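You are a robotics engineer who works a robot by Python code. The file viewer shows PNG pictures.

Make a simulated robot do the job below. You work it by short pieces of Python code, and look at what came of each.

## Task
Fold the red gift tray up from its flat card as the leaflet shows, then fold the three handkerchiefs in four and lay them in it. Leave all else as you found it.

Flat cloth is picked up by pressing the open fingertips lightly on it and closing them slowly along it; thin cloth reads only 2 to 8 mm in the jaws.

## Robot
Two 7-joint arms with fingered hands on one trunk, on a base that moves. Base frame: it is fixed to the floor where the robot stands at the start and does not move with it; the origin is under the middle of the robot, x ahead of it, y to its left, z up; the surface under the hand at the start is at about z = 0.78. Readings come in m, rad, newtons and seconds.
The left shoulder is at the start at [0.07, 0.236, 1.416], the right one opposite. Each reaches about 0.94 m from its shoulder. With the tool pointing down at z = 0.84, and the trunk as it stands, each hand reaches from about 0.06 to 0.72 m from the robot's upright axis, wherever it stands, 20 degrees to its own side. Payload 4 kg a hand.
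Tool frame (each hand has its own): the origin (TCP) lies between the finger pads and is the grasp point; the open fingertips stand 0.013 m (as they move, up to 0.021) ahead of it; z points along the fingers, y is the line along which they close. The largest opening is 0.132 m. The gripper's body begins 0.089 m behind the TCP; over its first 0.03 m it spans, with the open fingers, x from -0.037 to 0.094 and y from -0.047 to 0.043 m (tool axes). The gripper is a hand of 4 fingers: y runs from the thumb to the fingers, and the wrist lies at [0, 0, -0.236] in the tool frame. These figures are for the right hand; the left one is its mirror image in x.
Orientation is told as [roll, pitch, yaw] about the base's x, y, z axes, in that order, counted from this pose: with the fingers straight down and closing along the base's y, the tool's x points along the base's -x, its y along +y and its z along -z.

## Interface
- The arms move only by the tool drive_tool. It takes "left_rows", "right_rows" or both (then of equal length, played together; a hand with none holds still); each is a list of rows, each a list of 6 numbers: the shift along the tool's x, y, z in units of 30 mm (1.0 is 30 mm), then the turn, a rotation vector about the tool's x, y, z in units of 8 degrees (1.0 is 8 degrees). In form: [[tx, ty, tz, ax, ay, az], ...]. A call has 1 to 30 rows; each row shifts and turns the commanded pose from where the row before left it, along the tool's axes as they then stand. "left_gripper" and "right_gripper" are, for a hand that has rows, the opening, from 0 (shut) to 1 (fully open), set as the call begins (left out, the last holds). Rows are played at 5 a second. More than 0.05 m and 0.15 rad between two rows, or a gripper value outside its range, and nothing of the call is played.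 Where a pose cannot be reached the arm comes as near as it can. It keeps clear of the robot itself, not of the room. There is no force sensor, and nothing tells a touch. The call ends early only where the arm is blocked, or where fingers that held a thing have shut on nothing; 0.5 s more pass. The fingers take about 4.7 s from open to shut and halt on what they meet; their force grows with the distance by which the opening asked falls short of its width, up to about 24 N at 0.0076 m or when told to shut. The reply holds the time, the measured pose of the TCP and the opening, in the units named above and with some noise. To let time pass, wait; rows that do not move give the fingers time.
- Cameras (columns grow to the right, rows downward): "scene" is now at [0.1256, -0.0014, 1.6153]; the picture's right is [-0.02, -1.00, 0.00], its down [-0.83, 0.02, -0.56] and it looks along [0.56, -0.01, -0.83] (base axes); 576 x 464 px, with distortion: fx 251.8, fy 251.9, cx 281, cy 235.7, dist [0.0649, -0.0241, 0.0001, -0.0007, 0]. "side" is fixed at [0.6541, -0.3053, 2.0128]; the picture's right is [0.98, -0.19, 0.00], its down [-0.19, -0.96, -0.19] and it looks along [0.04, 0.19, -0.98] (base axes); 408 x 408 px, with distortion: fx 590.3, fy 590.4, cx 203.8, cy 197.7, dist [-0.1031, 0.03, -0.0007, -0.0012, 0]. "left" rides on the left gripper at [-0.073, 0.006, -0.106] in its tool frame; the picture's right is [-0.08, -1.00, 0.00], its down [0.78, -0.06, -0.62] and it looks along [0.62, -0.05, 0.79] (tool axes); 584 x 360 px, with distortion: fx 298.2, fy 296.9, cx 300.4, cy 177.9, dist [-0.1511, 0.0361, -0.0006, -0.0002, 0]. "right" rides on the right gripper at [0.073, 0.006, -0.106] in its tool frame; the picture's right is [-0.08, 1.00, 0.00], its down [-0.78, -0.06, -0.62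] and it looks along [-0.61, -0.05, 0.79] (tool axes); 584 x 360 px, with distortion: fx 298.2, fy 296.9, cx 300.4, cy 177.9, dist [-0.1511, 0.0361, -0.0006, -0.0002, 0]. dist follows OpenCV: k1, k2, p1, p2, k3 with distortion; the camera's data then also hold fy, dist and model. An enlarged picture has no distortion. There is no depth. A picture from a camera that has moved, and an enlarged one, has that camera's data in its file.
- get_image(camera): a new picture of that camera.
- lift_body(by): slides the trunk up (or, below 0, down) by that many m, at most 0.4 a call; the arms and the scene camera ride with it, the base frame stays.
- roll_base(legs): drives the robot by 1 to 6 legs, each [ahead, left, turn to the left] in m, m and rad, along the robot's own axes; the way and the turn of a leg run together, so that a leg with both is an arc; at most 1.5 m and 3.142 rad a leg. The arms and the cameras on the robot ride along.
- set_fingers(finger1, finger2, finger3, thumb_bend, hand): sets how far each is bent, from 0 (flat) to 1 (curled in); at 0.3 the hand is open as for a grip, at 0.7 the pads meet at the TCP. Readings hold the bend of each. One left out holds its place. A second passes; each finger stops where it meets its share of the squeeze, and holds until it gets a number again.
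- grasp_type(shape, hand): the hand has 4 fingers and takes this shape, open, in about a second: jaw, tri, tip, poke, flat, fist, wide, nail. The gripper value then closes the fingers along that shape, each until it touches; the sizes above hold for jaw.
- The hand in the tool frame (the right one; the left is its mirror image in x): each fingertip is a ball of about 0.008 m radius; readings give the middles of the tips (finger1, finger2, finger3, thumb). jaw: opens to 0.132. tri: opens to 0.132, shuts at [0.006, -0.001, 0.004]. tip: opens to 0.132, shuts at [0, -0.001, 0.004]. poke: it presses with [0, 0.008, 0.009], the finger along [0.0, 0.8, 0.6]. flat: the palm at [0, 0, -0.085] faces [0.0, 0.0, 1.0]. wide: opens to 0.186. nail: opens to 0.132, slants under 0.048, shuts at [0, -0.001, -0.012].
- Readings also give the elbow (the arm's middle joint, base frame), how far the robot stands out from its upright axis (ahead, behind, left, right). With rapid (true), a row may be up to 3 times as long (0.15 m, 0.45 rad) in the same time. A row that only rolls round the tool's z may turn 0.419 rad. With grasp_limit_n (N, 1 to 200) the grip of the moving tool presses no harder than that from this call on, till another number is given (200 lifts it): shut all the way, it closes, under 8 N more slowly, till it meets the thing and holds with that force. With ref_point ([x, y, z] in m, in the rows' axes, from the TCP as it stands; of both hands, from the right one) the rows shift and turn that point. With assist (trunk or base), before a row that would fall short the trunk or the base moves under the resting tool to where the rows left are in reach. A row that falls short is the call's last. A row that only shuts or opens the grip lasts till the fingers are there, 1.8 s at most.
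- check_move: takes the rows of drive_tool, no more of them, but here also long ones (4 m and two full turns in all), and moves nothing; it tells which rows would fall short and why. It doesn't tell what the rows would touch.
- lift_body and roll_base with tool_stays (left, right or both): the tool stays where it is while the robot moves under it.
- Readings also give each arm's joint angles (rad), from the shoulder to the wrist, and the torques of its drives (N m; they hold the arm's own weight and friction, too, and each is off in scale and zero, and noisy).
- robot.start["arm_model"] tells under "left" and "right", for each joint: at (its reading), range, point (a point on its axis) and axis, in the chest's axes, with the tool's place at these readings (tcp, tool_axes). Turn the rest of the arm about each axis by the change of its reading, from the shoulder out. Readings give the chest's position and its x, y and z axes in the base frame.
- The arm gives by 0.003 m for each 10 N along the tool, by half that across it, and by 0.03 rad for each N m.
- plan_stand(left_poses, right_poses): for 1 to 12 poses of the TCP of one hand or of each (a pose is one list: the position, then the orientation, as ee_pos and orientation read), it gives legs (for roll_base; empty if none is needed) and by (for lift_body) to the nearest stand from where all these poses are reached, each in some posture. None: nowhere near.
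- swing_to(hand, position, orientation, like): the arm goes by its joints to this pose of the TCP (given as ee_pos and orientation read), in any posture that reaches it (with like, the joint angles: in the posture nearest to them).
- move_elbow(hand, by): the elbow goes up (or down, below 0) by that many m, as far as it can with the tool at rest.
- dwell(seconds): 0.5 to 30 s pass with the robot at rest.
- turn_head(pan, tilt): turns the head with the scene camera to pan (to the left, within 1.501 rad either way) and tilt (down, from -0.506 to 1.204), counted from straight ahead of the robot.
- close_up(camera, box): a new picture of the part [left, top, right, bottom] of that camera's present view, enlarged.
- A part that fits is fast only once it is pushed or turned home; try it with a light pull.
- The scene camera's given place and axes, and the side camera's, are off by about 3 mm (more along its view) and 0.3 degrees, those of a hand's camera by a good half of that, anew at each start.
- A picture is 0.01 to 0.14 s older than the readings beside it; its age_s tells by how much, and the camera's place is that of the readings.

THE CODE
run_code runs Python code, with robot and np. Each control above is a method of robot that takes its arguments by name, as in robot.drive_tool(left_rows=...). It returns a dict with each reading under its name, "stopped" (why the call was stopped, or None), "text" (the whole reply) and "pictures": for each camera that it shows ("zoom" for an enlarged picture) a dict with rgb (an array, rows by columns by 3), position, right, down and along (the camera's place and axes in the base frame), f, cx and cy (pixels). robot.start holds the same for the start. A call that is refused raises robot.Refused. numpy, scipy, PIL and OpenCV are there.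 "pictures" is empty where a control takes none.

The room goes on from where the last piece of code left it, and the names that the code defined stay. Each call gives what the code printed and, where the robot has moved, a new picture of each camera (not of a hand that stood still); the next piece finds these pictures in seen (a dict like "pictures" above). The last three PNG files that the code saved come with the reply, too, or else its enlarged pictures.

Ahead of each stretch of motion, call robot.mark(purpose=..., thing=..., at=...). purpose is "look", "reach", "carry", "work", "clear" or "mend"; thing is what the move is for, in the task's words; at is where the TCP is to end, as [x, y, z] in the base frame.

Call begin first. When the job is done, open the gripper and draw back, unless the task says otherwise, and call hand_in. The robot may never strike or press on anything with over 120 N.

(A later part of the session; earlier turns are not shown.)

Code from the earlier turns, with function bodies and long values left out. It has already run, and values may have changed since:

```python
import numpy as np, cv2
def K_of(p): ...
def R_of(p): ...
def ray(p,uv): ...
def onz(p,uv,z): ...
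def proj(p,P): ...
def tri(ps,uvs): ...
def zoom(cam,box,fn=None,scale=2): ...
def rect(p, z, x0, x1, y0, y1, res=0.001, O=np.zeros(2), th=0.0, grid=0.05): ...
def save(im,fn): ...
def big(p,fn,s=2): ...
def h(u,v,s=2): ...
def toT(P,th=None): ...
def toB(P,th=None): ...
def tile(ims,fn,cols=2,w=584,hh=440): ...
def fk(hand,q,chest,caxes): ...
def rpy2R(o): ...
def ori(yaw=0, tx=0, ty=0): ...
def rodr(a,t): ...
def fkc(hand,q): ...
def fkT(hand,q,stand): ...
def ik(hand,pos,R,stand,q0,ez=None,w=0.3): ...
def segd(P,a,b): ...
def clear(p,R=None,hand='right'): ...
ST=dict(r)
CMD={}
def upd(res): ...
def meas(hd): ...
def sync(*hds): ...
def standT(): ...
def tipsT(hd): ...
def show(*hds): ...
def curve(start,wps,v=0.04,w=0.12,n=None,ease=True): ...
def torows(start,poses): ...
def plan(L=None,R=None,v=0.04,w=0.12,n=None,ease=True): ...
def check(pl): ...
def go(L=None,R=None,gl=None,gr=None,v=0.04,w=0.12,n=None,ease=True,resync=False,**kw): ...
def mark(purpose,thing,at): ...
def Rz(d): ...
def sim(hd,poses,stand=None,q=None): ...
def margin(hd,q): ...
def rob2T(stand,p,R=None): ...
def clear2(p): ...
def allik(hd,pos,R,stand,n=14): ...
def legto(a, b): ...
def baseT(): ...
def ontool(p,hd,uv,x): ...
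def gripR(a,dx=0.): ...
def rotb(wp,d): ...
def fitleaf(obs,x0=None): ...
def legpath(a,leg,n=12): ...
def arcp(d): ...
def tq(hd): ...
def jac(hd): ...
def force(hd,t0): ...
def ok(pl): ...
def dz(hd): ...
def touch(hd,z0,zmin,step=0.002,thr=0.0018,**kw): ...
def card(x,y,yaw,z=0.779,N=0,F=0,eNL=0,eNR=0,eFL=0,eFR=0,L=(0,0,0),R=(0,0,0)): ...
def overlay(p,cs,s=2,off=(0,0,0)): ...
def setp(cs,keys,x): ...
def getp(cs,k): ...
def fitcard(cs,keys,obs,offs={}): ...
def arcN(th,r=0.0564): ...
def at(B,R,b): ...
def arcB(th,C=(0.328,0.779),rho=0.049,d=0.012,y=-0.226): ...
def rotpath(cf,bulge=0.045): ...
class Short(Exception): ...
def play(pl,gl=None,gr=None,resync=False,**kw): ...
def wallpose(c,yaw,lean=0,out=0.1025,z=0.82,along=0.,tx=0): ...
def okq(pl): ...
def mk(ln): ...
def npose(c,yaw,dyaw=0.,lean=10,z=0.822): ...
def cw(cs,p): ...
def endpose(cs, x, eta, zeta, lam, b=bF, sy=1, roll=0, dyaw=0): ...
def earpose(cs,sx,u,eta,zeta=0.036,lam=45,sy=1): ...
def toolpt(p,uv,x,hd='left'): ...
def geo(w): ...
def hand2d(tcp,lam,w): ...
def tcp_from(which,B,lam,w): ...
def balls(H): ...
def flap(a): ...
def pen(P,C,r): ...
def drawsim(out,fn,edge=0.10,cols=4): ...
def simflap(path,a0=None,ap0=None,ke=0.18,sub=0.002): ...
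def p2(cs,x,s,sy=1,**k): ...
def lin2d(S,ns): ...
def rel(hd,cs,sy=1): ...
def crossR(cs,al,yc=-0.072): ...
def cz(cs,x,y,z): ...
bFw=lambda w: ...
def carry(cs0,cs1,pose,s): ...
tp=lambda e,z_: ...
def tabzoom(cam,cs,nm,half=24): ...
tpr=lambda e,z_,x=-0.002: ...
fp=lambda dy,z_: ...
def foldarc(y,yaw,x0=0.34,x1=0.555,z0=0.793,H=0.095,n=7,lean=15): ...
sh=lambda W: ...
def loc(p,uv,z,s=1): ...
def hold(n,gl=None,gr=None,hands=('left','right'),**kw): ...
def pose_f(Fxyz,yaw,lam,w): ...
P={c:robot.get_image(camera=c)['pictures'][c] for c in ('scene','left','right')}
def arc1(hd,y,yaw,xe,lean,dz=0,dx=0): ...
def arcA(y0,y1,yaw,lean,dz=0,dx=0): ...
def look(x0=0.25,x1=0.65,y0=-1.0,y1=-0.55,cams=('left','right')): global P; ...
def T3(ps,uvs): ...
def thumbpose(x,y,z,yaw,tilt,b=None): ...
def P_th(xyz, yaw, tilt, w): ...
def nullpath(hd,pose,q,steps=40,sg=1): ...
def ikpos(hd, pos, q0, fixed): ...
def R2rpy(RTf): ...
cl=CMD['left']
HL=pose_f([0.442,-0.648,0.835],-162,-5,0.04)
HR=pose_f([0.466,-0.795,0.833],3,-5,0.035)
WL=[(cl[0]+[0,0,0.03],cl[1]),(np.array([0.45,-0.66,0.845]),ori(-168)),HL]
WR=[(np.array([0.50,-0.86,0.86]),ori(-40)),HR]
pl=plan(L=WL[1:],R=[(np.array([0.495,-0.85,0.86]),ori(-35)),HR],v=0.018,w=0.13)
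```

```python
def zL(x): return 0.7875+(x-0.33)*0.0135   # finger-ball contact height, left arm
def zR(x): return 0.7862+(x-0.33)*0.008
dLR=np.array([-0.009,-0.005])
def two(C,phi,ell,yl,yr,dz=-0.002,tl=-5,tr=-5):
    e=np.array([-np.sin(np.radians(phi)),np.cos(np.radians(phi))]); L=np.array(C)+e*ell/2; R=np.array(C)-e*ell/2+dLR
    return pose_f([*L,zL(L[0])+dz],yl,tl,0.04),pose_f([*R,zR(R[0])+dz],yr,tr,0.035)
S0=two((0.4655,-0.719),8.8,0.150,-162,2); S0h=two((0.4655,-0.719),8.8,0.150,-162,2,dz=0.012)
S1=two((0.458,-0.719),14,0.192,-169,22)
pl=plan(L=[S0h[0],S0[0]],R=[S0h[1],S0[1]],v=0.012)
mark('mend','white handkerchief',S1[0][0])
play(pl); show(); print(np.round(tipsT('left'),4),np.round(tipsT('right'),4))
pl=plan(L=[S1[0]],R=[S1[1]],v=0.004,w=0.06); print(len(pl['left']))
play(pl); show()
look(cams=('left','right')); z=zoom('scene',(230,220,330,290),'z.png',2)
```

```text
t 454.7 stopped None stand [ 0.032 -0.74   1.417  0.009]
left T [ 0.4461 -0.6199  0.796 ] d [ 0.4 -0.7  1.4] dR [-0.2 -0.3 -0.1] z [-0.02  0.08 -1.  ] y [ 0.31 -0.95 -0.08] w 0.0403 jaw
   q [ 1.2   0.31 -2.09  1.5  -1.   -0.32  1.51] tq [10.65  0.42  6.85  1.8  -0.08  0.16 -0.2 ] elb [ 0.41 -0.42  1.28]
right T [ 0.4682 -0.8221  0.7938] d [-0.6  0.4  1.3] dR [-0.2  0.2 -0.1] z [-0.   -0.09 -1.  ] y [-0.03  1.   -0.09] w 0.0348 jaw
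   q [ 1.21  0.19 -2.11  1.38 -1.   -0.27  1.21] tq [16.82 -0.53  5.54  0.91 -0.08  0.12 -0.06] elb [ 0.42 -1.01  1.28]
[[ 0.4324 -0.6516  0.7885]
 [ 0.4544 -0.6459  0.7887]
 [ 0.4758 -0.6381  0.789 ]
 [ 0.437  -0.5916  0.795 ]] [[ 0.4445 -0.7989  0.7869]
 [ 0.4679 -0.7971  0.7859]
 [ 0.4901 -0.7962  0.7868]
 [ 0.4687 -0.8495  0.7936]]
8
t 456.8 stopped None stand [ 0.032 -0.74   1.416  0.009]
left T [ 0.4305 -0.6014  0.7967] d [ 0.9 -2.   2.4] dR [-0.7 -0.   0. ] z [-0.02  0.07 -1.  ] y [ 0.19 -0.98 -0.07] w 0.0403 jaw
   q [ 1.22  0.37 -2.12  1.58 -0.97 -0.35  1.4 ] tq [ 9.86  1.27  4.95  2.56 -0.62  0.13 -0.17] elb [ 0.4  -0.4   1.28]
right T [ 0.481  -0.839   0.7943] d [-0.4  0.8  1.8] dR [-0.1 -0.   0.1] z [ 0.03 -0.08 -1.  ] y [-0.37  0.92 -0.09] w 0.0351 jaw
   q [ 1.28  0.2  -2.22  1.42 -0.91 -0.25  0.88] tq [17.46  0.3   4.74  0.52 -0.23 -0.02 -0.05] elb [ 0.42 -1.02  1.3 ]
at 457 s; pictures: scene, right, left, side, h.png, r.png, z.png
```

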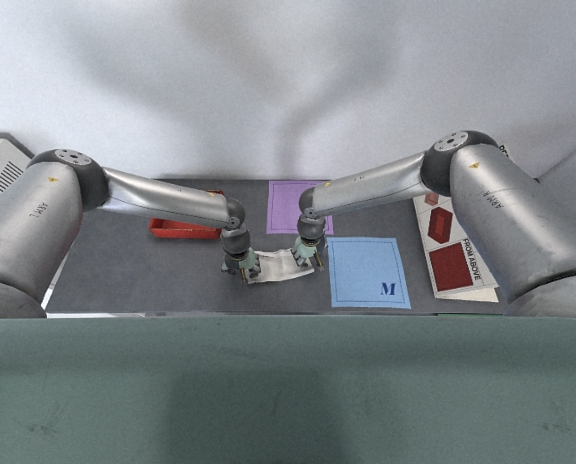

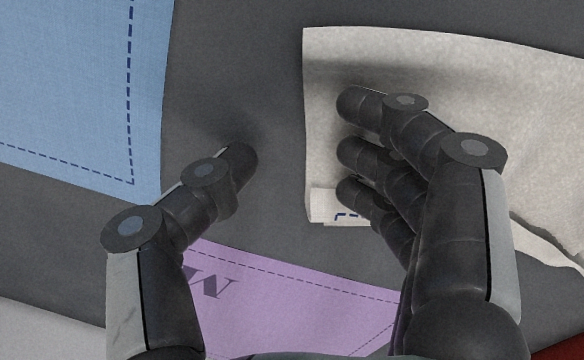

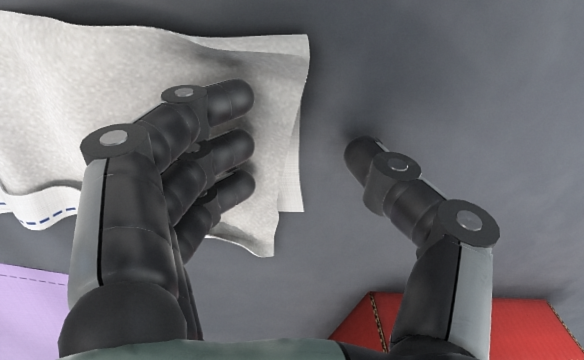

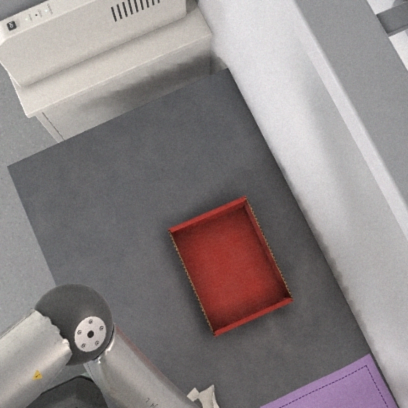

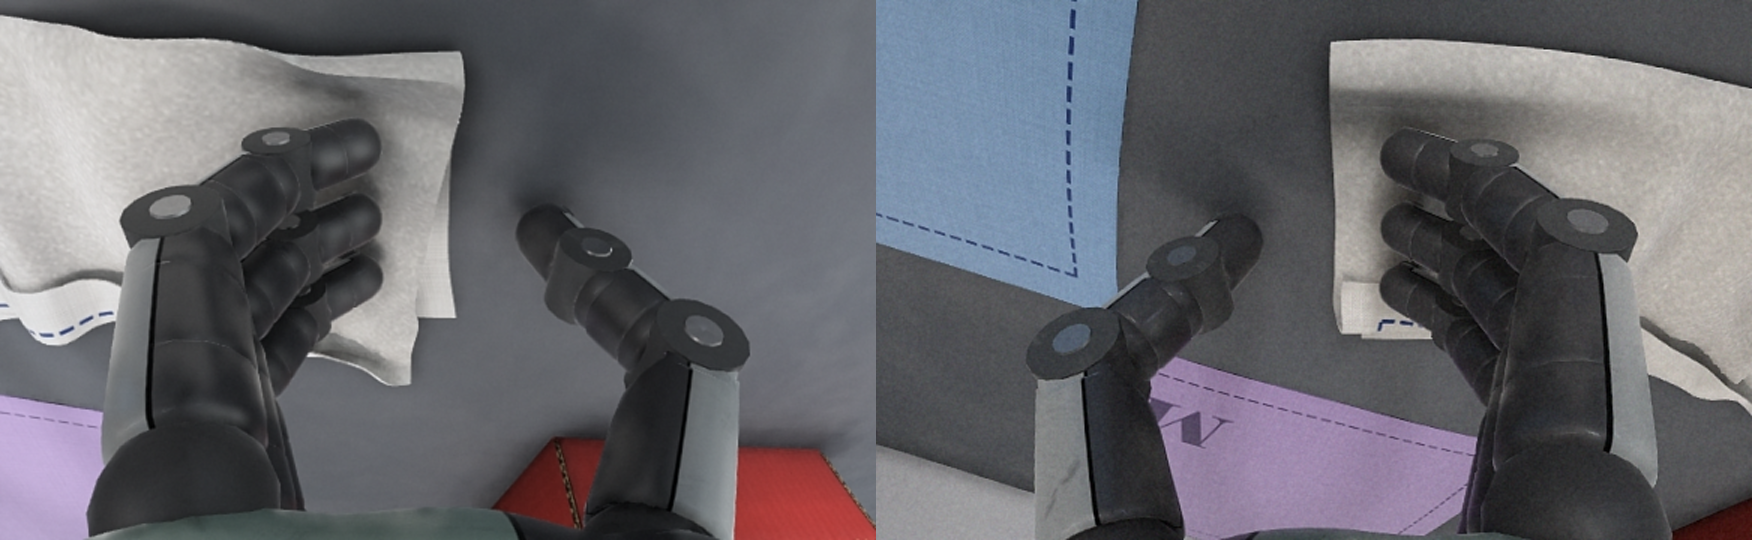

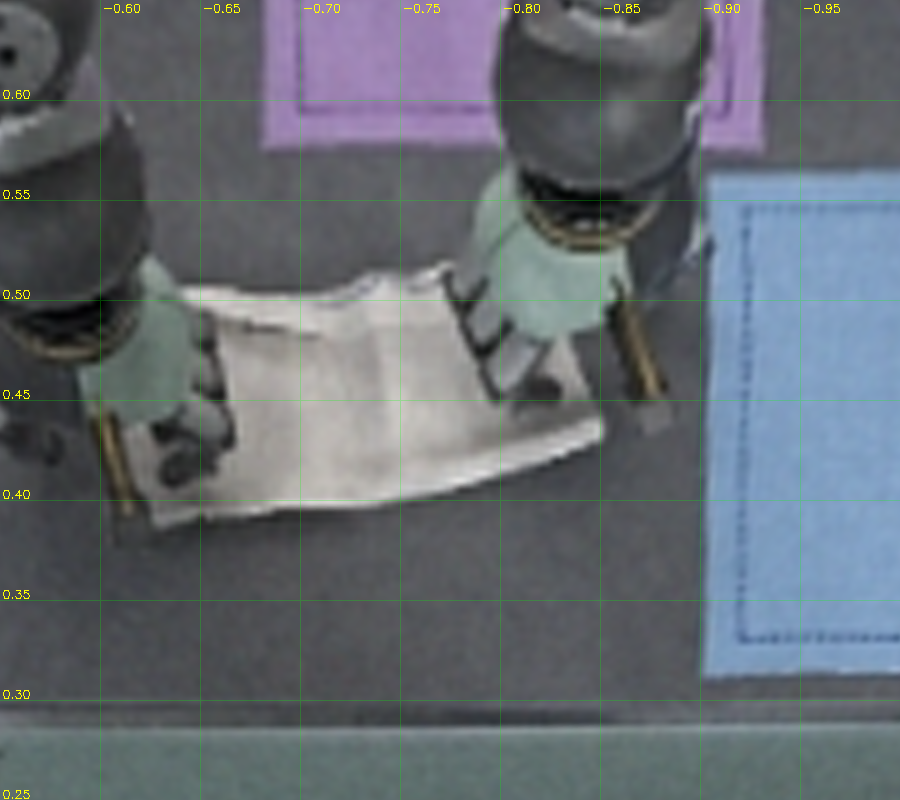

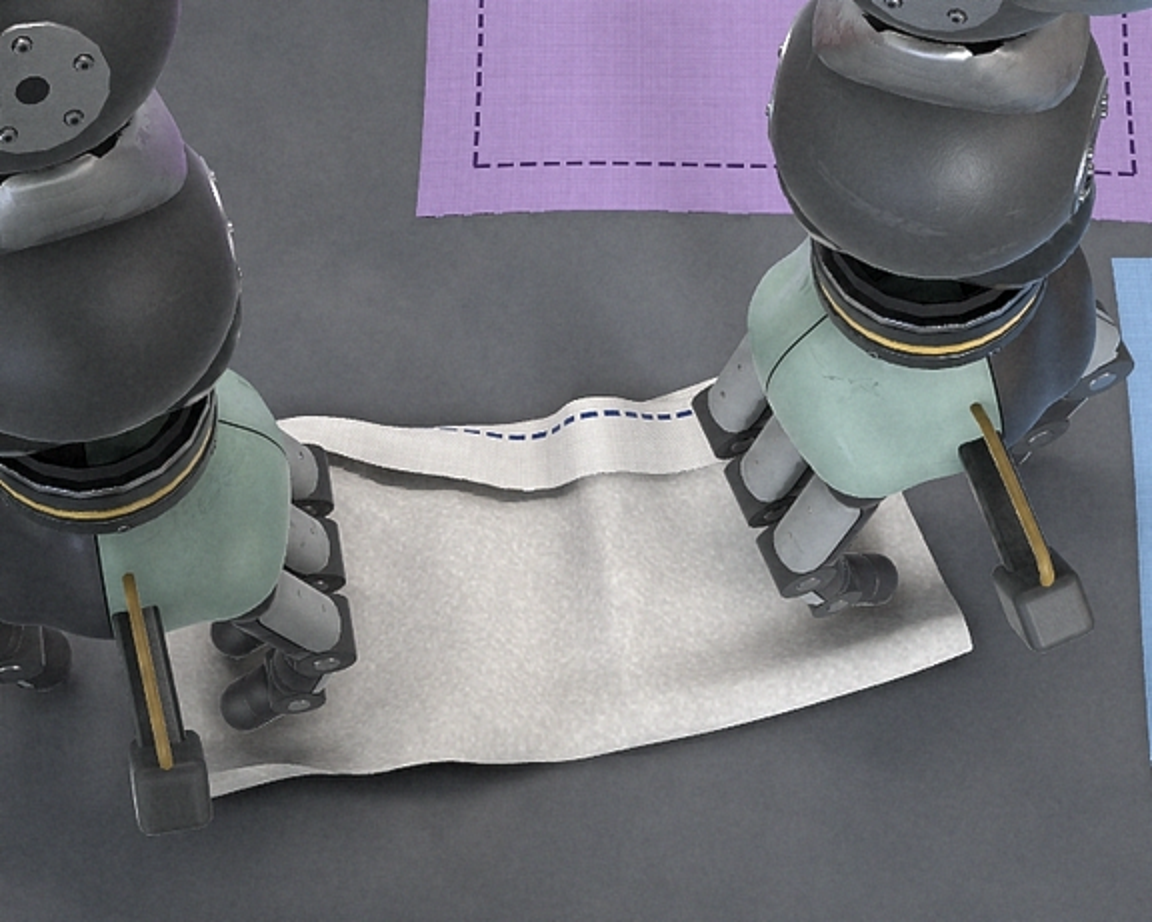

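```python
rowsL=[];rowsR=[];N=20
for i in range(1,N+1):
    u=min(1,i/18); u=u*u*(3-2*u)*0.5+u*0.5
    C=np.array([0.458,-0.719])+(np.array([0.408,-0.7135])-np.array([0.458,-0.719]))*u
    tl=np.interp(i,[0,12,15,20],[-5,-5,6,30])
    a,b=two(C,14+68*u,0.192+0.002*u,-169+70*u,22+63*u,tl=tl,dz=-0.0018)
    rowsL.append(a);rowsR.append(b)
    if i>=11:
        th_=a[0]+a[1]@np.array([0,-0.0285,0.004]); print(i,np.round(th_,3),round(tl,1))
pl={'left':rowsL,'right':rowsR}; print(okq(pl))
for hd in pl:
    o=sim(hd,pl[hd]); print(hd,np.round(o[12][0],2),np.round(o[-1][0],2))
```

```text
11 [ 0.299 -0.632  0.792] -5.0
12 [ 0.289 -0.642  0.792] -5.0
13 [ 0.281 -0.652  0.788] -1.3
14 [ 0.273 -0.661  0.784] 2.3
15 [ 0.268 -0.67   0.781] 6.0
16 [ 0.264 -0.679  0.776] 10.8
17 [ 0.261 -0.686  0.771] 15.6
18 [ 0.26  -0.692  0.767] 20.4
19 [ 0.261 -0.692  0.763] 25.2
20 [ 0.264 -0.692  0.758] 30.0
(True, '')
left [ 0.96  0.36 -1.97  1.78 -1.07 -0.66  2.48] [ 0.94  0.15 -2.44  1.84 -0.46 -1.34  2.75]
right [ 1.34 -0.05 -2.41  1.23 -0.74 -0.06  0.17] [ 1.35 -0.14 -2.46  1.19 -0.69 -0.01 -0.01]
at 457 s; pictures: scene, side
```

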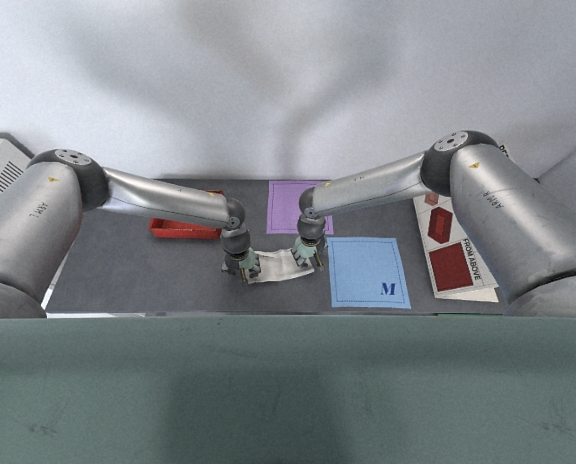

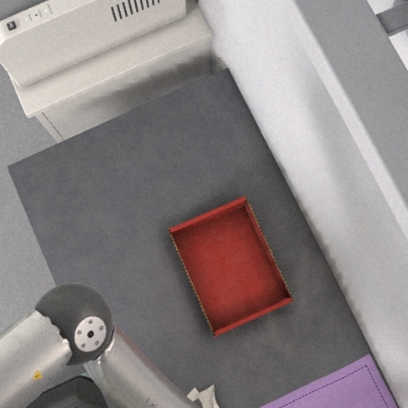

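```python
rowsL=[];rowsR=[];N=19
for i in range(1,N+1):
    u=min(1,i/18); u=u*u*(3-2*u)*0.5+u*0.5
    C=np.array([0.458,-0.719])+(np.array([0.407,-0.7135])-np.array([0.458,-0.719]))*u
    tl=np.interp(i,[0,12,15,19],[-5,-5,6,24])
    a,b=two(C,14+66*u,0.192+0.002*u,-169+67*u,22+61*u,tl=tl,dz=-0.0018)
    rowsL.append(a);rowsR.append(b)
mark('work','white handkerchief',rowsL[-1][0])
play({'left':rowsL,'right':rowsR})
show(); print(np.round(tipsT('left'),4),np.round(tipsT('right'),4))
look(cams=('left','right'))
```

```text
t 461.1 stopped None stand [ 0.031 -0.741  1.417  0.009]
left T [ 0.2846 -0.6908  0.7813] d [-0.3  0.2  2.5] dR [ 0.1 -0.3  0.3] z [ 0.4  -0.08 -0.91] y [ 0.89 -0.19  0.41] w 0.0409 jaw
   q [ 0.91  0.3  -2.31  1.89 -0.38 -1.26  2.47] tq [ 5.86 -0.56  3.59  6.75  0.13  0.72 -0.08] elb [ 0.35 -0.42  1.19]
right T [ 0.5175 -0.7371  0.7938] d [-0.3  1.3  0.9] dR [-0.2 -0.1  0.1] z [ 0.09 -0.01 -1.  ] y [-0.99  0.12 -0.09] w 0.0351 jaw
   q [ 1.23 -0.02 -2.16  1.16 -0.89 -0.19 -0.2 ] tq [17.73 -1.91  5.21  0.24  0.08 -0.18  0.01] elb [ 0.42 -0.94  1.28]
[[ 0.3082 -0.7193  0.7887]
 [ 0.3133 -0.6965  0.7874]
 [ 0.3181 -0.6744  0.7887]
 [ 0.2595 -0.6856  0.766 ]] [[ 0.4894 -0.7568  0.7864]
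 [ 0.4921 -0.7344  0.7862]
 [ 0.4952 -0.7115  0.7868]
 [ 0.5446 -0.7408  0.7935]]
at 461 s; pictures: scene, right, left, side, h.png, r.png
```

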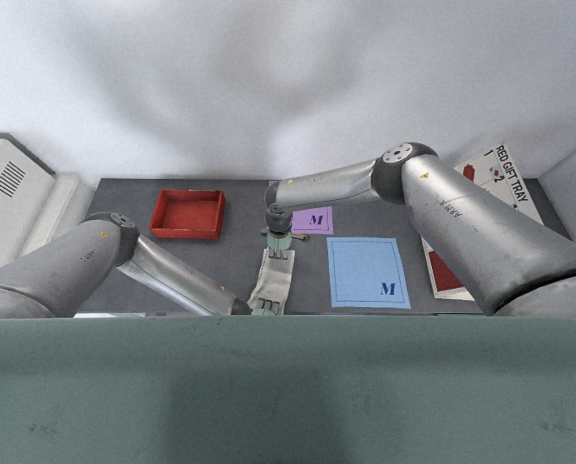

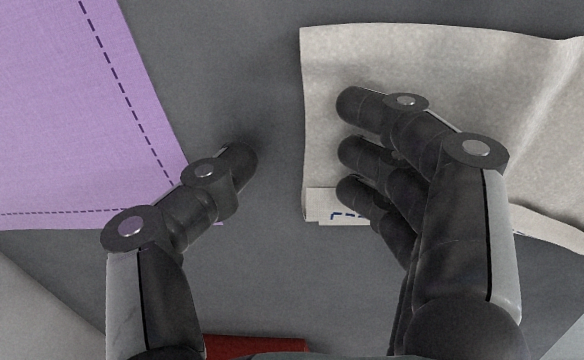

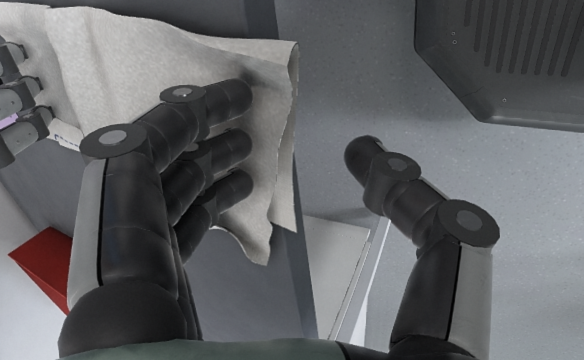

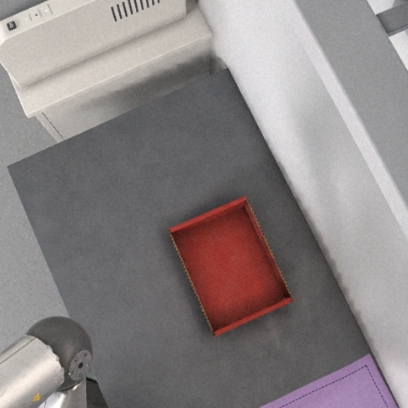

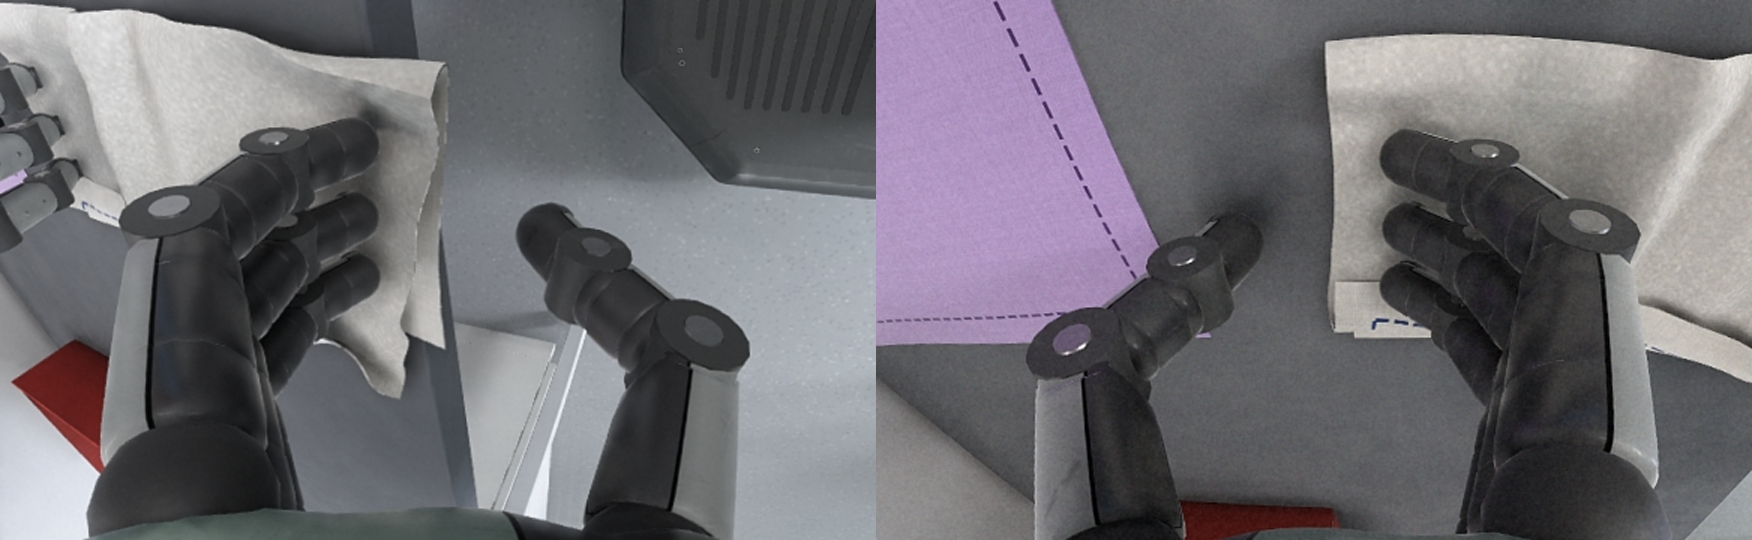

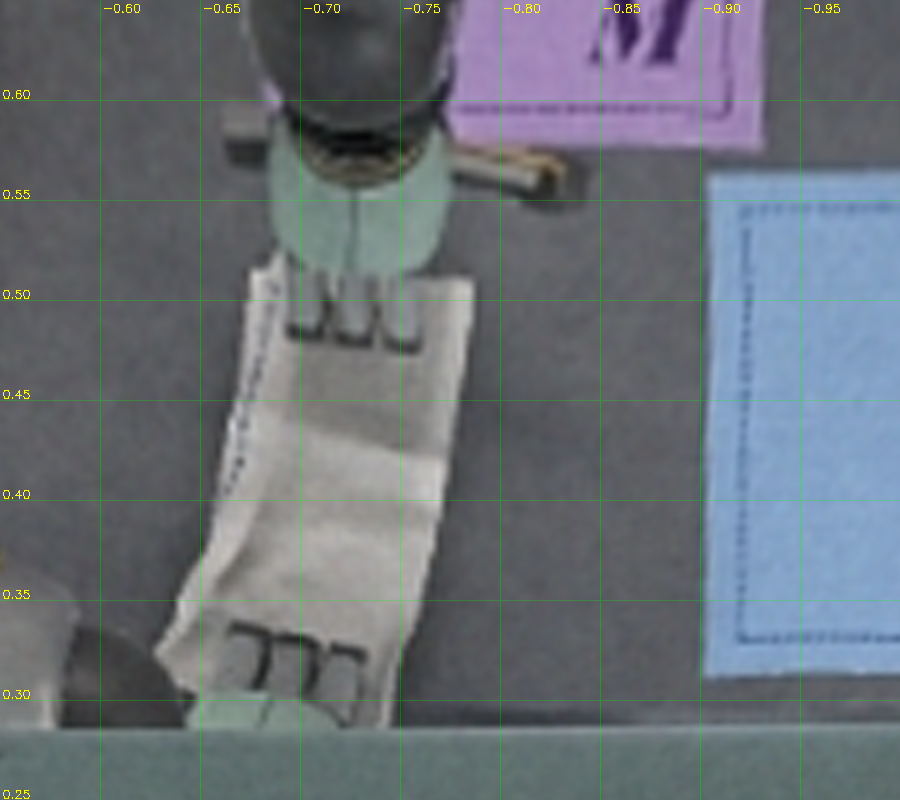

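```python
zl=zoom('left',(200,20,400,280),'z1.png',2)
for nm,uv in (('hem mid',(440,215)),('top hem mid',(418,215)),('BL',(444,347)),('TL',(402,397)),('fold',(447,63)),('edge',(372,20)),('edge2',(443,500))):
    print(nm,np.round(loc(P['left'],uv,0.778,1.5),4),np.round(loc(P['left'],uv,0.770,1.5),4),np.round(loc(P['left'],uv,0.786,1.5),4))
for nm,uv,zz in (('fold R',(1326-876,42),0.780),('ridge end',(1335-876,330),0.783),('BR',(1355-876,337),0.7755),('top hem',(1333-876,200),0.778),('cuff corner',(1336-876,282),0.780)):
    print(nm,loc(P['right'],uv,zz,1.5))
```

```text
hem mid [ 0.2895 -0.6965  0.778 ] [ 0.2939 -0.692   0.77  ] [ 0.285 -0.701  0.786]
top hem mid [ 0.2969 -0.6957  0.778 ] [ 0.3019 -0.6911  0.77  ] [ 0.2919 -0.7003  0.786 ]
BL [ 0.2953 -0.642   0.778 ] [ 0.3002 -0.6332  0.77  ] [ 0.2904 -0.6507  0.786 ]
TL [ 0.3207 -0.604   0.778 ] [ 0.3276 -0.5922  0.77  ] [ 0.3138 -0.6157  0.786 ]
fold [ 0.2819 -0.7386  0.778 ] [ 0.2858 -0.7374  0.77  ] [ 0.2781 -0.7399  0.786 ]
edge [ 0.3011 -0.7502  0.778 ] [ 0.3064 -0.7499  0.77  ] [ 0.2957 -0.7505  0.786 ]
edge2 [ 0.3121 -0.5192  0.778 ] [ 0.3183 -0.5009  0.77  ] [ 0.3059 -0.5376  0.786 ]
fold R [ 0.508  -0.7887  0.78  ]
ridge end [ 0.5241 -0.6904  0.783 ]
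BR [ 0.5188 -0.6779  0.7755]
top hem [ 0.5153 -0.7423  0.778 ]
cuff corner [ 0.5201 -0.7111  0.78  ]
at 461 s; pictures: z1.png
```

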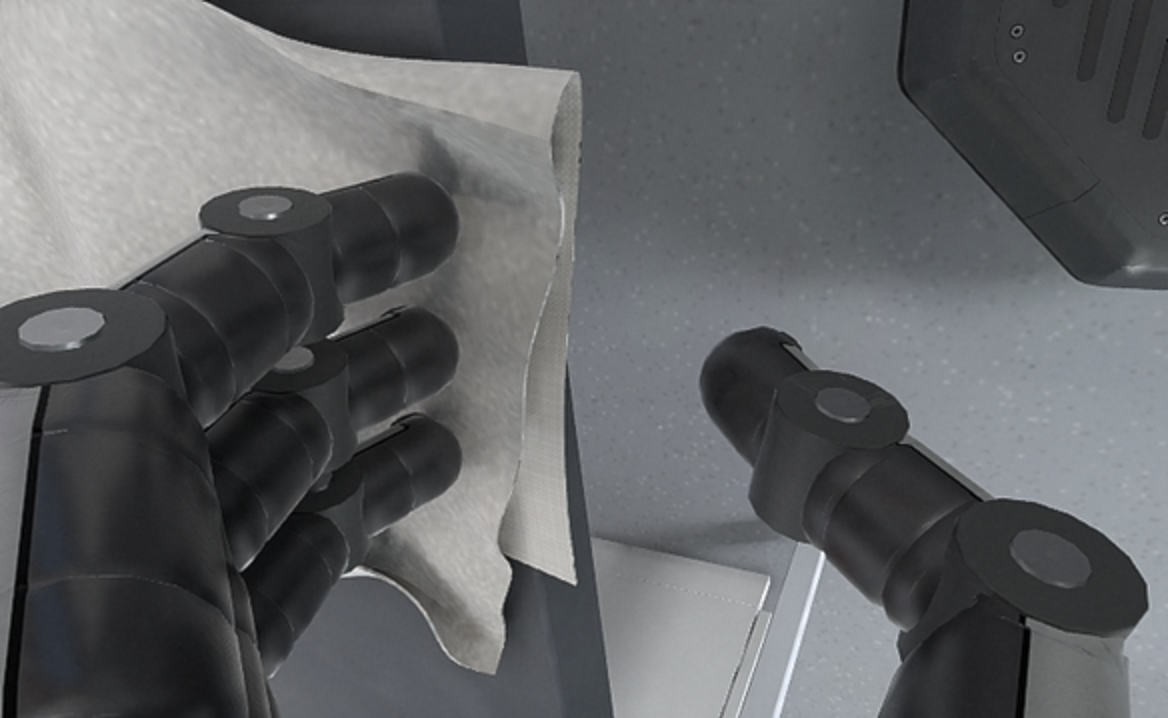

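```python
yl=-102; yF=-0.6965
rows=[pose_f([0.3105-0.004*u,yF+0.001*u,0.7862+0.0038*u],yl,24,0.04*(1-u)) for u in np.linspace(0,1,8)[1:]]
rows+=[rows[-1]]*2
mark('work','white handkerchief',rows[-1][0])
play({'left':rows},gl=0,grasp_limit_n=14)
show('left'); print(np.round(tipsT('left'),4),ST['left_bend'])
p1=robot.get_image(camera='left')['pictures']['left']; big(p1,'l.png',2)
```

```text
t 463.4 stopped None stand [ 0.032 -0.74   1.417  0.009]
left T [ 0.298  -0.6934  0.7925] d [0.2 0.3 1. ] dR [-0.  -0.2 -0.2] z [ 0.4  -0.09 -0.91] y [ 0.89 -0.19  0.41] w 0.0 jaw
   q [ 0.91  0.34 -2.24  1.92 -0.44 -1.25  2.44] tq [ 6.81 -0.97  5.56  7.14  0.37  0.04 -0.21] elb [ 0.35 -0.41  1.19]
[[ 0.2968 -0.7174  0.789 ]
 [ 0.3071 -0.6953  0.7891]
 [ 0.3076 -0.6713  0.789 ]
 [ 0.2899 -0.6915  0.7839]] [0.72, 0.7, 0.72, 0.7]
at 464 s; pictures: scene, left, side, l.png
```

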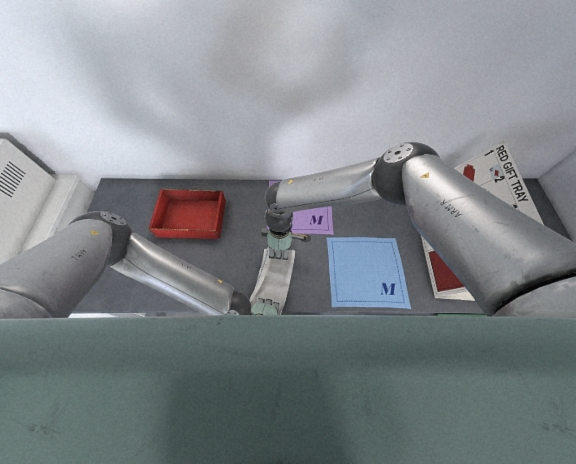

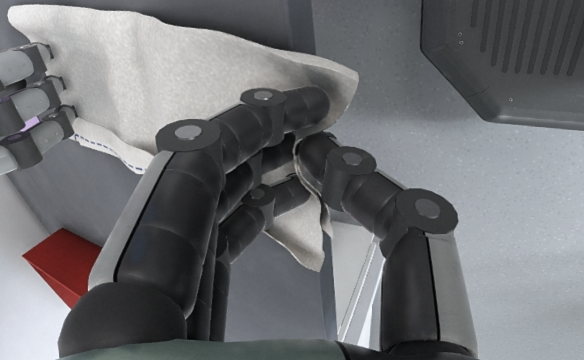

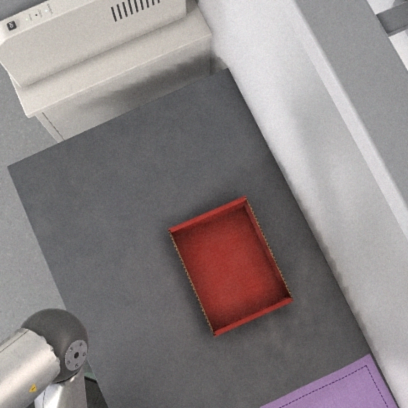

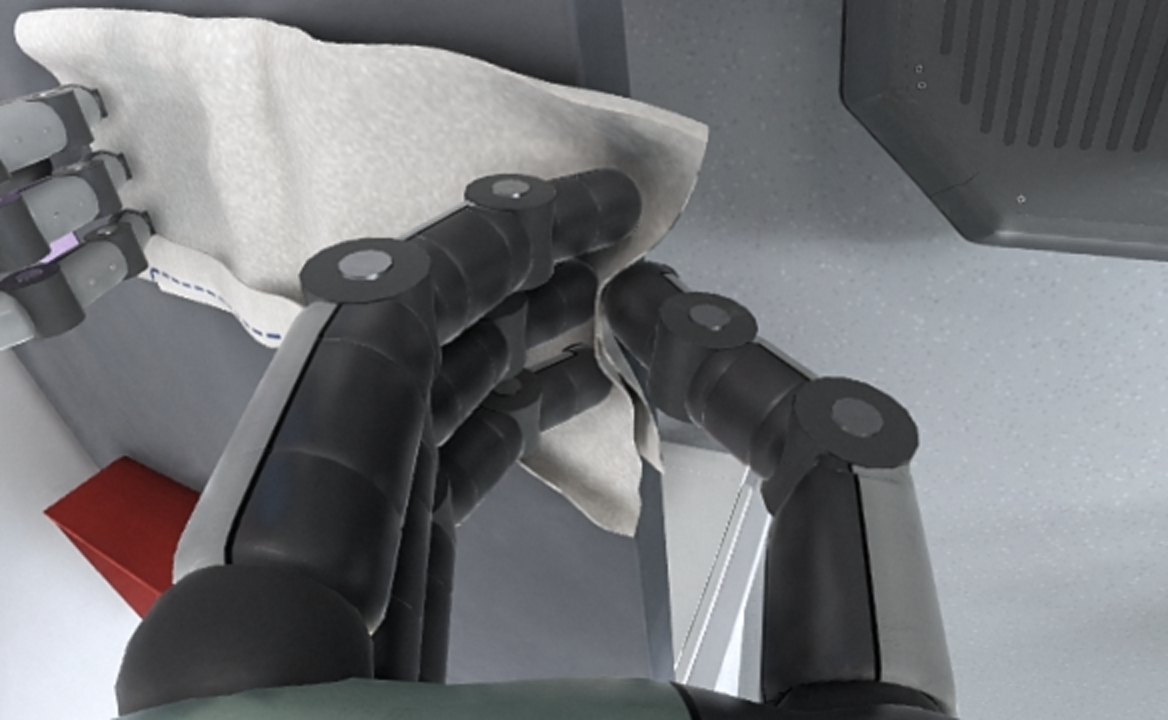

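```python
def PP(xyz,yaw,lean): # pinch point pose; lean>0 wrist toward the fingers' side
    return at(xyz,Rz(yaw+90)@ori(-90,lean,0),np.array([0,-0.001,0.0045]))
def arc2(lmax,yaw=-101):
    pts=[(0.308,0.818,-20),(0.345,0.862,-8),(0.40,0.884,0.25*lmax),(0.455,0.872,0.62*lmax),(0.492,0.838,0.93*lmax),(0.505,0.815,lmax)]
    return [PP([x,-0.6935+(x-0.298)*(-0.046/0.213),z],yaw,l) for x,z,l in pts]
for lm in (25,35,45):
    pl=plan(L=arc2(lm),v=0.02,w=0.12)
    for stand in (standT(),np.array([0.08,-0.78,1.416,0]),np.array([0.08,-0.83,1.416,0])):
        o=sim('left',pl['left'],stand=list(stand)); print(lm,np.round(stand[:2],2),np.round(o[0][0],2),np.round(o[-1][0],2),round(max(x[1] for x in o),4))
```

```text
25 [ 0.03 -0.74] [ 0.86  0.39 -2.13  1.93 -0.55 -1.25  2.43] [ 1.16 -0.37 -2.57  0.43 -1.07  0.83  2.4 ] 0.0116
25 [ 0.08 -0.78] [ 0.96  0.35 -2.42  2.03 -0.34 -1.32  2.52] [ 1.07 -0.13 -1.83  0.57 -1.43  0.11  2.11] 0.0
25 [ 0.08 -0.83] [ 0.89  0.56 -2.57  2.07  0.59 -1.23  1.61] [ 1.07  0.05 -1.76  0.76 -1.44  0.03  2.12] 0.0
35 [ 0.03 -0.74] [ 0.86  0.39 -2.13  1.93 -0.55 -1.25  2.43] [ 1.19 -0.34 -2.57  0.48 -1.1   0.91  2.38] 0.0357
35 [ 0.08 -0.78] [ 0.96  0.35 -2.42  2.03 -0.34 -1.32  2.52] [ 1.15 -0.31 -2.57  0.49 -1.19  0.91  2.3 ] 0.0107
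35 [ 0.08 -0.83] [ 0.89  0.56 -2.57  2.07  0.59 -1.23  1.61] [ 1.14 -0.24 -2.57  0.49 -1.23  0.9   2.2 ] 0.0042
45 [ 0.03 -0.74] [ 0.86  0.39 -2.13  1.93 -0.55 -1.25  2.43] [ 1.2  -0.32 -2.57  0.52 -1.13  0.99  2.37] 0.0596
45 [ 0.08 -0.78] [ 0.96  0.35 -2.42  2.03 -0.34 -1.32  2.52] [ 1.17 -0.29 -2.57  0.54 -1.22  0.98  2.28] 0.0353
45 [ 0.08 -0.83] [ 0.89  0.56 -2.57  2.07  0.59 -1.23  1.61] [ 1.16 -0.22 -2.57  0.53 -1.28  0.96  2.17] 0.0295
at 464 s; pictures: none, as the robot has not moved
```

```python
qs=np.array([1.07,0.1,-1.8,1.0,-1.3,0.0,2.1])
for xe in (0.505,0.45):
  for lean in (30,45):
    for stand in ([0.03,-0.74,1.416,0],[0.03,-0.74,1.32,0],[0.09,-0.80,1.416,0],[0.09,-0.80,1.32,0],[0.14,-0.80,1.416,0],[0.14,-0.80,1.34,0]):
        q,ep,er,pts=ik('left',*PP([xe,-0.735,0.815],-101,lean),stand,qs)
        print(xe,lean,stand,np.round(q,2),round(ep,3),round(er,3),np.round(pts[3],2))
```

```text
0.505 30 [0.03, -0.74, 1.416, 0] [ 1.18 -0.34 -2.57  0.45 -1.09  0.87  2.39] 0.022 0.08 [ 0.38 -0.64  1.27]
0.505 30 [0.03, -0.74, 1.32, 0] [ 1.37 -0.36 -2.57  0.58 -1.22  1.01  2.35] 0.004 0.014 [ 0.4  -0.64  1.23]
0.505 30 [0.09, -0.8, 1.416, 0] [ 1.1  -0.18 -2.1   0.49 -1.41  0.42  2.09] 0.0 0.0 [ 0.45 -0.65  1.25]
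0.505 30 [0.09, -0.8, 1.32, 0] [ 1.32  0.05 -1.95  1.05 -1.47  0.36  2.37] 0.0 0.0 [ 0.49 -0.58  1.22]
0.505 30 [0.14, -0.8, 1.416, 0] [ 1.04  0.04 -1.8   0.9  -1.46  0.07  2.27] 0.0 0.0 [ 0.5  -0.58  1.24]
0.505 30 [0.14, -0.8, 1.34, 0] [ 1.22  0.14 -1.85  1.25 -1.47  0.2   2.49] 0.0 0.0 [ 0.53 -0.55  1.21]
0.505 45 [0.03, -0.74, 1.416, 0] [ 1.21 -0.31 -2.57  0.53 -1.13  0.99  2.37] 0.058 0.218 [ 0.39 -0.63  1.28]
0.505 45 [0.03, -0.74, 1.32, 0] [ 1.39 -0.32 -2.57  0.66 -1.24  1.12  2.34] 0.04 0.156 [ 0.41 -0.63  1.24]
0.505 45 [0.09, -0.8, 1.416, 0] [ 1.15 -0.26 -2.57  0.54 -1.26  0.97  2.22] 0.029 0.109 [ 0.45 -0.67  1.26]
0.505 45 [0.09, -0.8, 1.32, 0] [ 1.33 -0.27 -2.57  0.67 -1.42  1.09  2.15] 0.01 0.04 [ 0.47 -0.67  1.22]
0.505 45 [0.14, -0.8, 1.416, 0] [ 1.11 -0.28 -2.57  0.55 -1.3   0.96  2.22] 0.011 0.043 [ 0.49 -0.68  1.25]
0.505 45 [0.14, -0.8, 1.34, 0] [ 1.27 -0.21 -2.38  0.74 -1.47  0.88  2.19] 0.0 0.0 [ 0.52 -0.66  1.22]
0.45 30 [0.03, -0.74, 1.416, 0] [ 1.14 -0.37 -2.57  0.47 -1.14  0.87  2.39] 0.003 0.009 [ 0.37 -0.65  1.26]
0.45 30 [0.03, -0.74, 1.32, 0] [ 1.31 -0.16 -2.03  0.82 -1.47  0.47  2.34] 0.0 0.0 [ 0.42 -0.59  1.22]
0.45 30 [0.09, -0.8, 1.416, 0] [ 1.04  0.05 -1.79  0.93 -1.46  0.06  2.29] 0.0 0.0 [ 0.45 -0.58  1.23]
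0.45 30 [0.09, -0.8, 1.32, 0] [ 1.26  0.17 -1.86  1.34 -1.47  0.22  2.55] 0.0 0.0 [ 0.49 -0.54  1.21]
0.45 30 [0.14, -0.8, 1.416, 0] [ 1.    0.15 -1.77  1.19 -1.44 -0.02  2.46] 0.0 0.0 [ 0.5  -0.54  1.22]
0.45 30 [0.14, -0.8, 1.34, 0] [ 1.16  0.22 -1.8   1.48 -1.47  0.1   2.65] 0.0 0.0 [ 0.52 -0.52  1.2 ]
0.45 45 [0.03, -0.74, 1.416, 0] [ 1.17 -0.33 -2.57  0.54 -1.18  0.99  2.36] 0.039 0.146 [ 0.38 -0.63  1.27]
0.45 45 [0.03, -0.74, 1.32, 0] [ 1.36 -0.35 -2.57  0.69 -1.29  1.13  2.33] 0.02 0.077 [ 0.4  -0.64  1.23]
0.45 45 [0.09, -0.8, 1.416, 0] [ 1.11 -0.28 -2.57  0.55 -1.3   0.96  2.22] 0.01 0.037 [ 0.44 -0.68  1.25]
0.45 45 [0.09, -0.8, 1.32, 0] [ 1.32 -0.14 -2.28  0.9  -1.47  0.8   2.27] 0.0 0.0 [ 0.48 -0.64  1.22]
0.45 45 [0.14, -0.8, 1.416, 0] [ 1.04 -0.2  -2.24  0.61 -1.47  0.63  2.17] 0.0 0.0 [ 0.49 -0.66  1.23]
0.45 45 [0.14, -0.8, 1.34, 0] [ 1.23 -0.   -2.07  1.1  -1.47  0.55  2.42] 0.0 0.0 [ 0.53 -0.59  1.21]
at 464 s; pictures: none, as the robot has not moved
```

```python
for stand in ([0.06,-0.76,1.416,-0.3],[0.06,-0.76,1.416,-0.5],[0.09,-0.76,1.416,-0.3],[0.09,-0.76,1.416,-0.5],[0.06,-0.80,1.416,-0.4]):
    for lean in (35,45):
        q,ep,er,pts=ik('left',*PP([0.505,-0.738,0.815],-101,lean),stand,qs)
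        q2,ep2,er2,pts2=ik('left',*PP([0.40,-0.715,0.884],-101,10),stand,np.array([1.0,0.4,-1.8,1.8,-1.2,-0.4,2.6]))
        print(lean,stand,np.round(q,2),round(ep,3),np.round(pts[3],2),'| apex',np.round(q2,2),round(ep2,3))
```

```text
35 [0.06, -0.76, 1.416, -0.3] [ 1.09  0.04 -2.05  0.5  -1.42  0.54  2.13] 0.0 [ 0.48 -0.66  1.24] | apex [ 1.09  0.64 -1.74  1.96 -1.32 -0.36  2.97] 0.0
45 [0.06, -0.76, 1.416, -0.3] [ 1.16 -0.05 -2.57  0.55 -1.16  1.09  2.34] 0.014 [ 0.48 -0.68  1.25] | apex [ 1.09  0.64 -1.74  1.96 -1.32 -0.36  2.97] 0.0
35 [0.06, -0.76, 1.416, -0.5] [ 1.    0.48 -1.67  0.94 -1.43  0.23  2.3 ] 0.0 [ 0.53 -0.6   1.24] | apex [ 0.84  0.88 -1.49  2.09 -1.37 -0.46  3.  ] 0.0
45 [0.06, -0.76, 1.416, -0.5] [ 1.11  0.19 -2.38  0.59 -1.27  0.98  2.24] 0.0 [ 0.52 -0.69  1.24] | apex [ 0.84  0.88 -1.49  2.09 -1.37 -0.46  3.  ] 0.0
35 [0.09, -0.76, 1.416, -0.3] [ 1.05  0.19 -1.8   0.77 -1.45  0.26  2.25] 0.0 [ 0.52 -0.61  1.24] | apex [ 0.89  0.64 -1.54  2.01 -1.47 -0.47  3.  ] 0.001
45 [0.09, -0.76, 1.416, -0.3] [ 1.13 -0.06 -2.57  0.56 -1.17  1.09  2.35] 0.003 [ 0.5  -0.68  1.25] | apex [ 0.89  0.64 -1.54  2.01 -1.47 -0.47  3.  ] 0.001
35 [0.09, -0.76, 1.416, -0.5] [ 0.97  0.54 -1.65  1.11 -1.4   0.18  2.41] 0.0 [ 0.56 -0.58  1.24] | apex [ 0.62  0.87 -1.28  2.13 -1.47 -0.56  3.  ] 0.005
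45 [0.09, -0.76, 1.416, -0.5] [ 1.03  0.31 -1.94  0.69 -1.47  0.57  2.18] 0.0 [ 0.55 -0.66  1.23] | apex [ 0.62  0.87 -1.28  2.13 -1.47 -0.56  3.  ] 0.005
35 [0.06, -0.8, 1.416, -0.4] [ 1.03  0.41 -1.74  0.87 -1.44  0.25  2.21] 0.0 [ 0.52 -0.62  1.24] | apex [ 1.04  0.88 -1.74  2.09 -1.25 -0.4   2.93] 0.0
45 [0.06, -0.8, 1.416, -0.4] [ 1.14  0.12 -2.55  0.61 -1.16  1.09  2.28] 0.0 [ 0.5  -0.71  1.25] | apex [ 1.04  0.88 -1.74  2.09 -1.25 -0.4   2.93] 0.0
at 464 s; pictures: none, as the robot has not moved
```

```python
def ya(x): return -0.6935+(x-0.298)*(-0.046/0.213)
mark('work','white handkerchief',[0.40,ya(0.40),0.886])
go(L=[PP([0.303,ya(0.303),0.806],-102,-22)],n=3,ease=False)
print(ST['left_bend'],np.round(tipsT('left'),4))
upd(robot.set_fingers(finger1=0.66,finger3=0.66,hand='left')); print(ST['left_bend'],np.round(tipsT('left'),4))
p1=robot.get_image(camera='left')['pictures']['left']; big(p1,'l.png',2)
```

```text
[0.76, 0.67, 0.75, 0.7] [[ 0.2919 -0.7152  0.8069]
 [ 0.3139 -0.6966  0.8069]
 [ 0.3029 -0.6707  0.8069]
 [ 0.2974 -0.694   0.8065]]
[0.7, 0.67, 0.69, 0.7] [[ 0.3056 -0.7187  0.8089]
 [ 0.3139 -0.6963  0.8067]
 [ 0.3173 -0.6738  0.8095]
 [ 0.2974 -0.6938  0.8063]]
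at 467 s; pictures: scene, left, side, l.png
```

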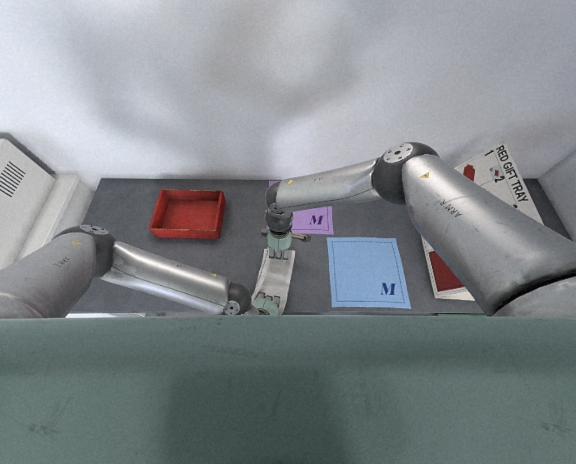

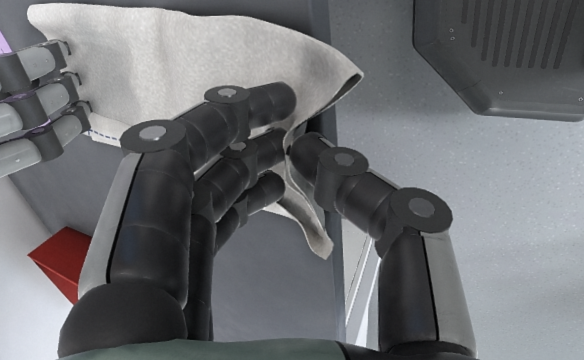

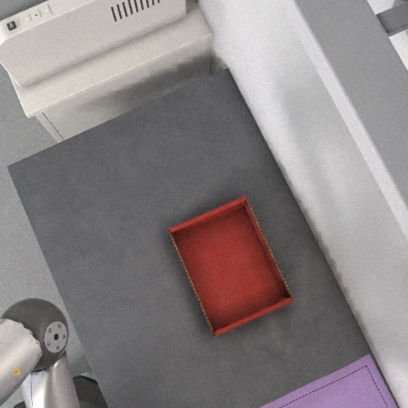

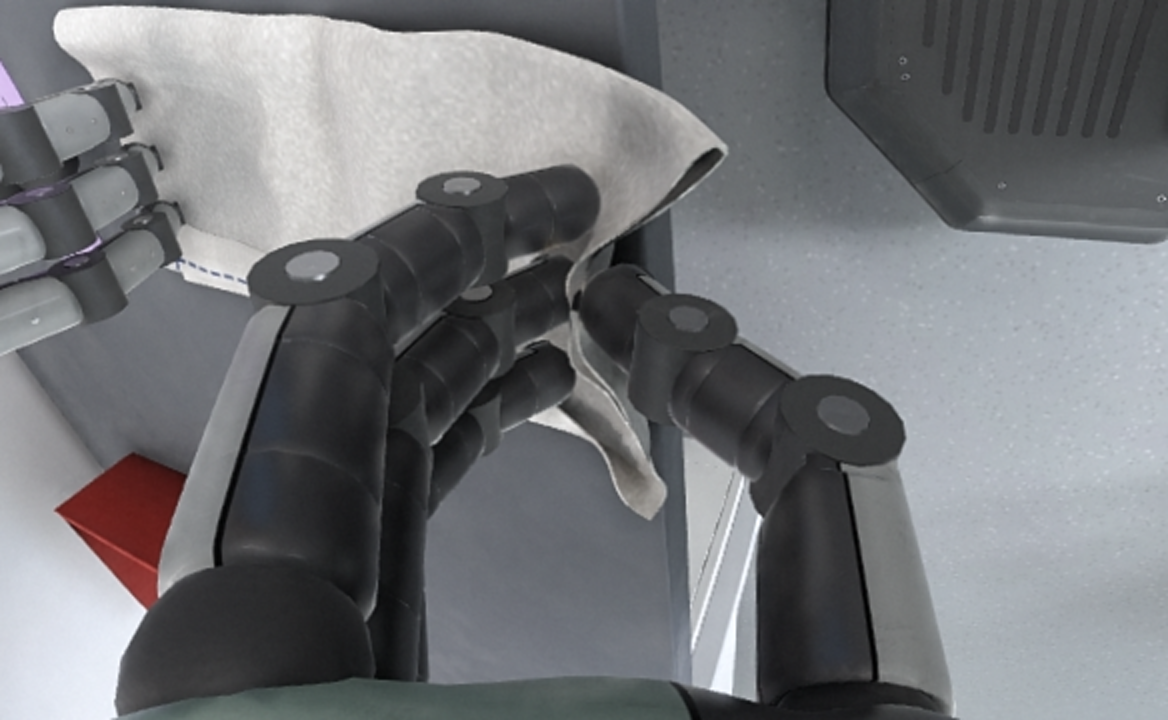

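```python
WL=[PP([0.312,ya(0.312),0.838],-103,-16),PP([0.342,ya(0.342),0.872],-104,-5),PP([0.392,ya(0.392),0.888],-104,8)]
cr=CMD['right']
WR=[(cr[0]+[0,0,0.025],cr[1]),(np.array([0.52,-0.81,0.86]),ori(45)),(np.array([0.47,-0.94,0.89]),ori(-10))]
pl=plan(L=WL,R=WR,v=0.03,w=0.14); print(len(pl['left']),okq(pl))
play(pl)
show(); print(ST['left_bend'])
look(cams=('left',))
```

```text
14 (True, '')
t 470.6 stopped None stand [ 0.032 -0.742  1.416  0.009]
left T [ 0.3935 -0.7137  0.8918] d [-0.1  0.5 -0.5] dR [-0.1 -0.2 -0.1] z [-0.13  0.03 -0.99] y [ 0.96 -0.24 -0.14] w 0.0148 fingers
   q [ 1.14  0.24 -1.73  1.67 -1.4  -0.32  2.75] tq [11.82 -1.15 10.57  4.14 -0.03  0.21 -0.13] elb [ 0.41 -0.45  1.27]
right T [ 0.4703 -0.9403  0.8901] d [ 0.3 -0.3  0.1] dR [-0.2 -0.2  0.1] z [ 0. -0. -1.] y [ 0.17  0.99 -0.  ] w 0.036 jaw
   q [ 1.23  0.71 -1.81  1.79 -1.17 -0.35  1.21] tq [16.81  1.21  7.24  1.98  0.08  0.    0.01] elb [ 0.36 -1.18  1.32]
[0.66, 0.67, 0.66, 0.71]
at 471 s; pictures: scene, right, left, side, h.png, r.png
```

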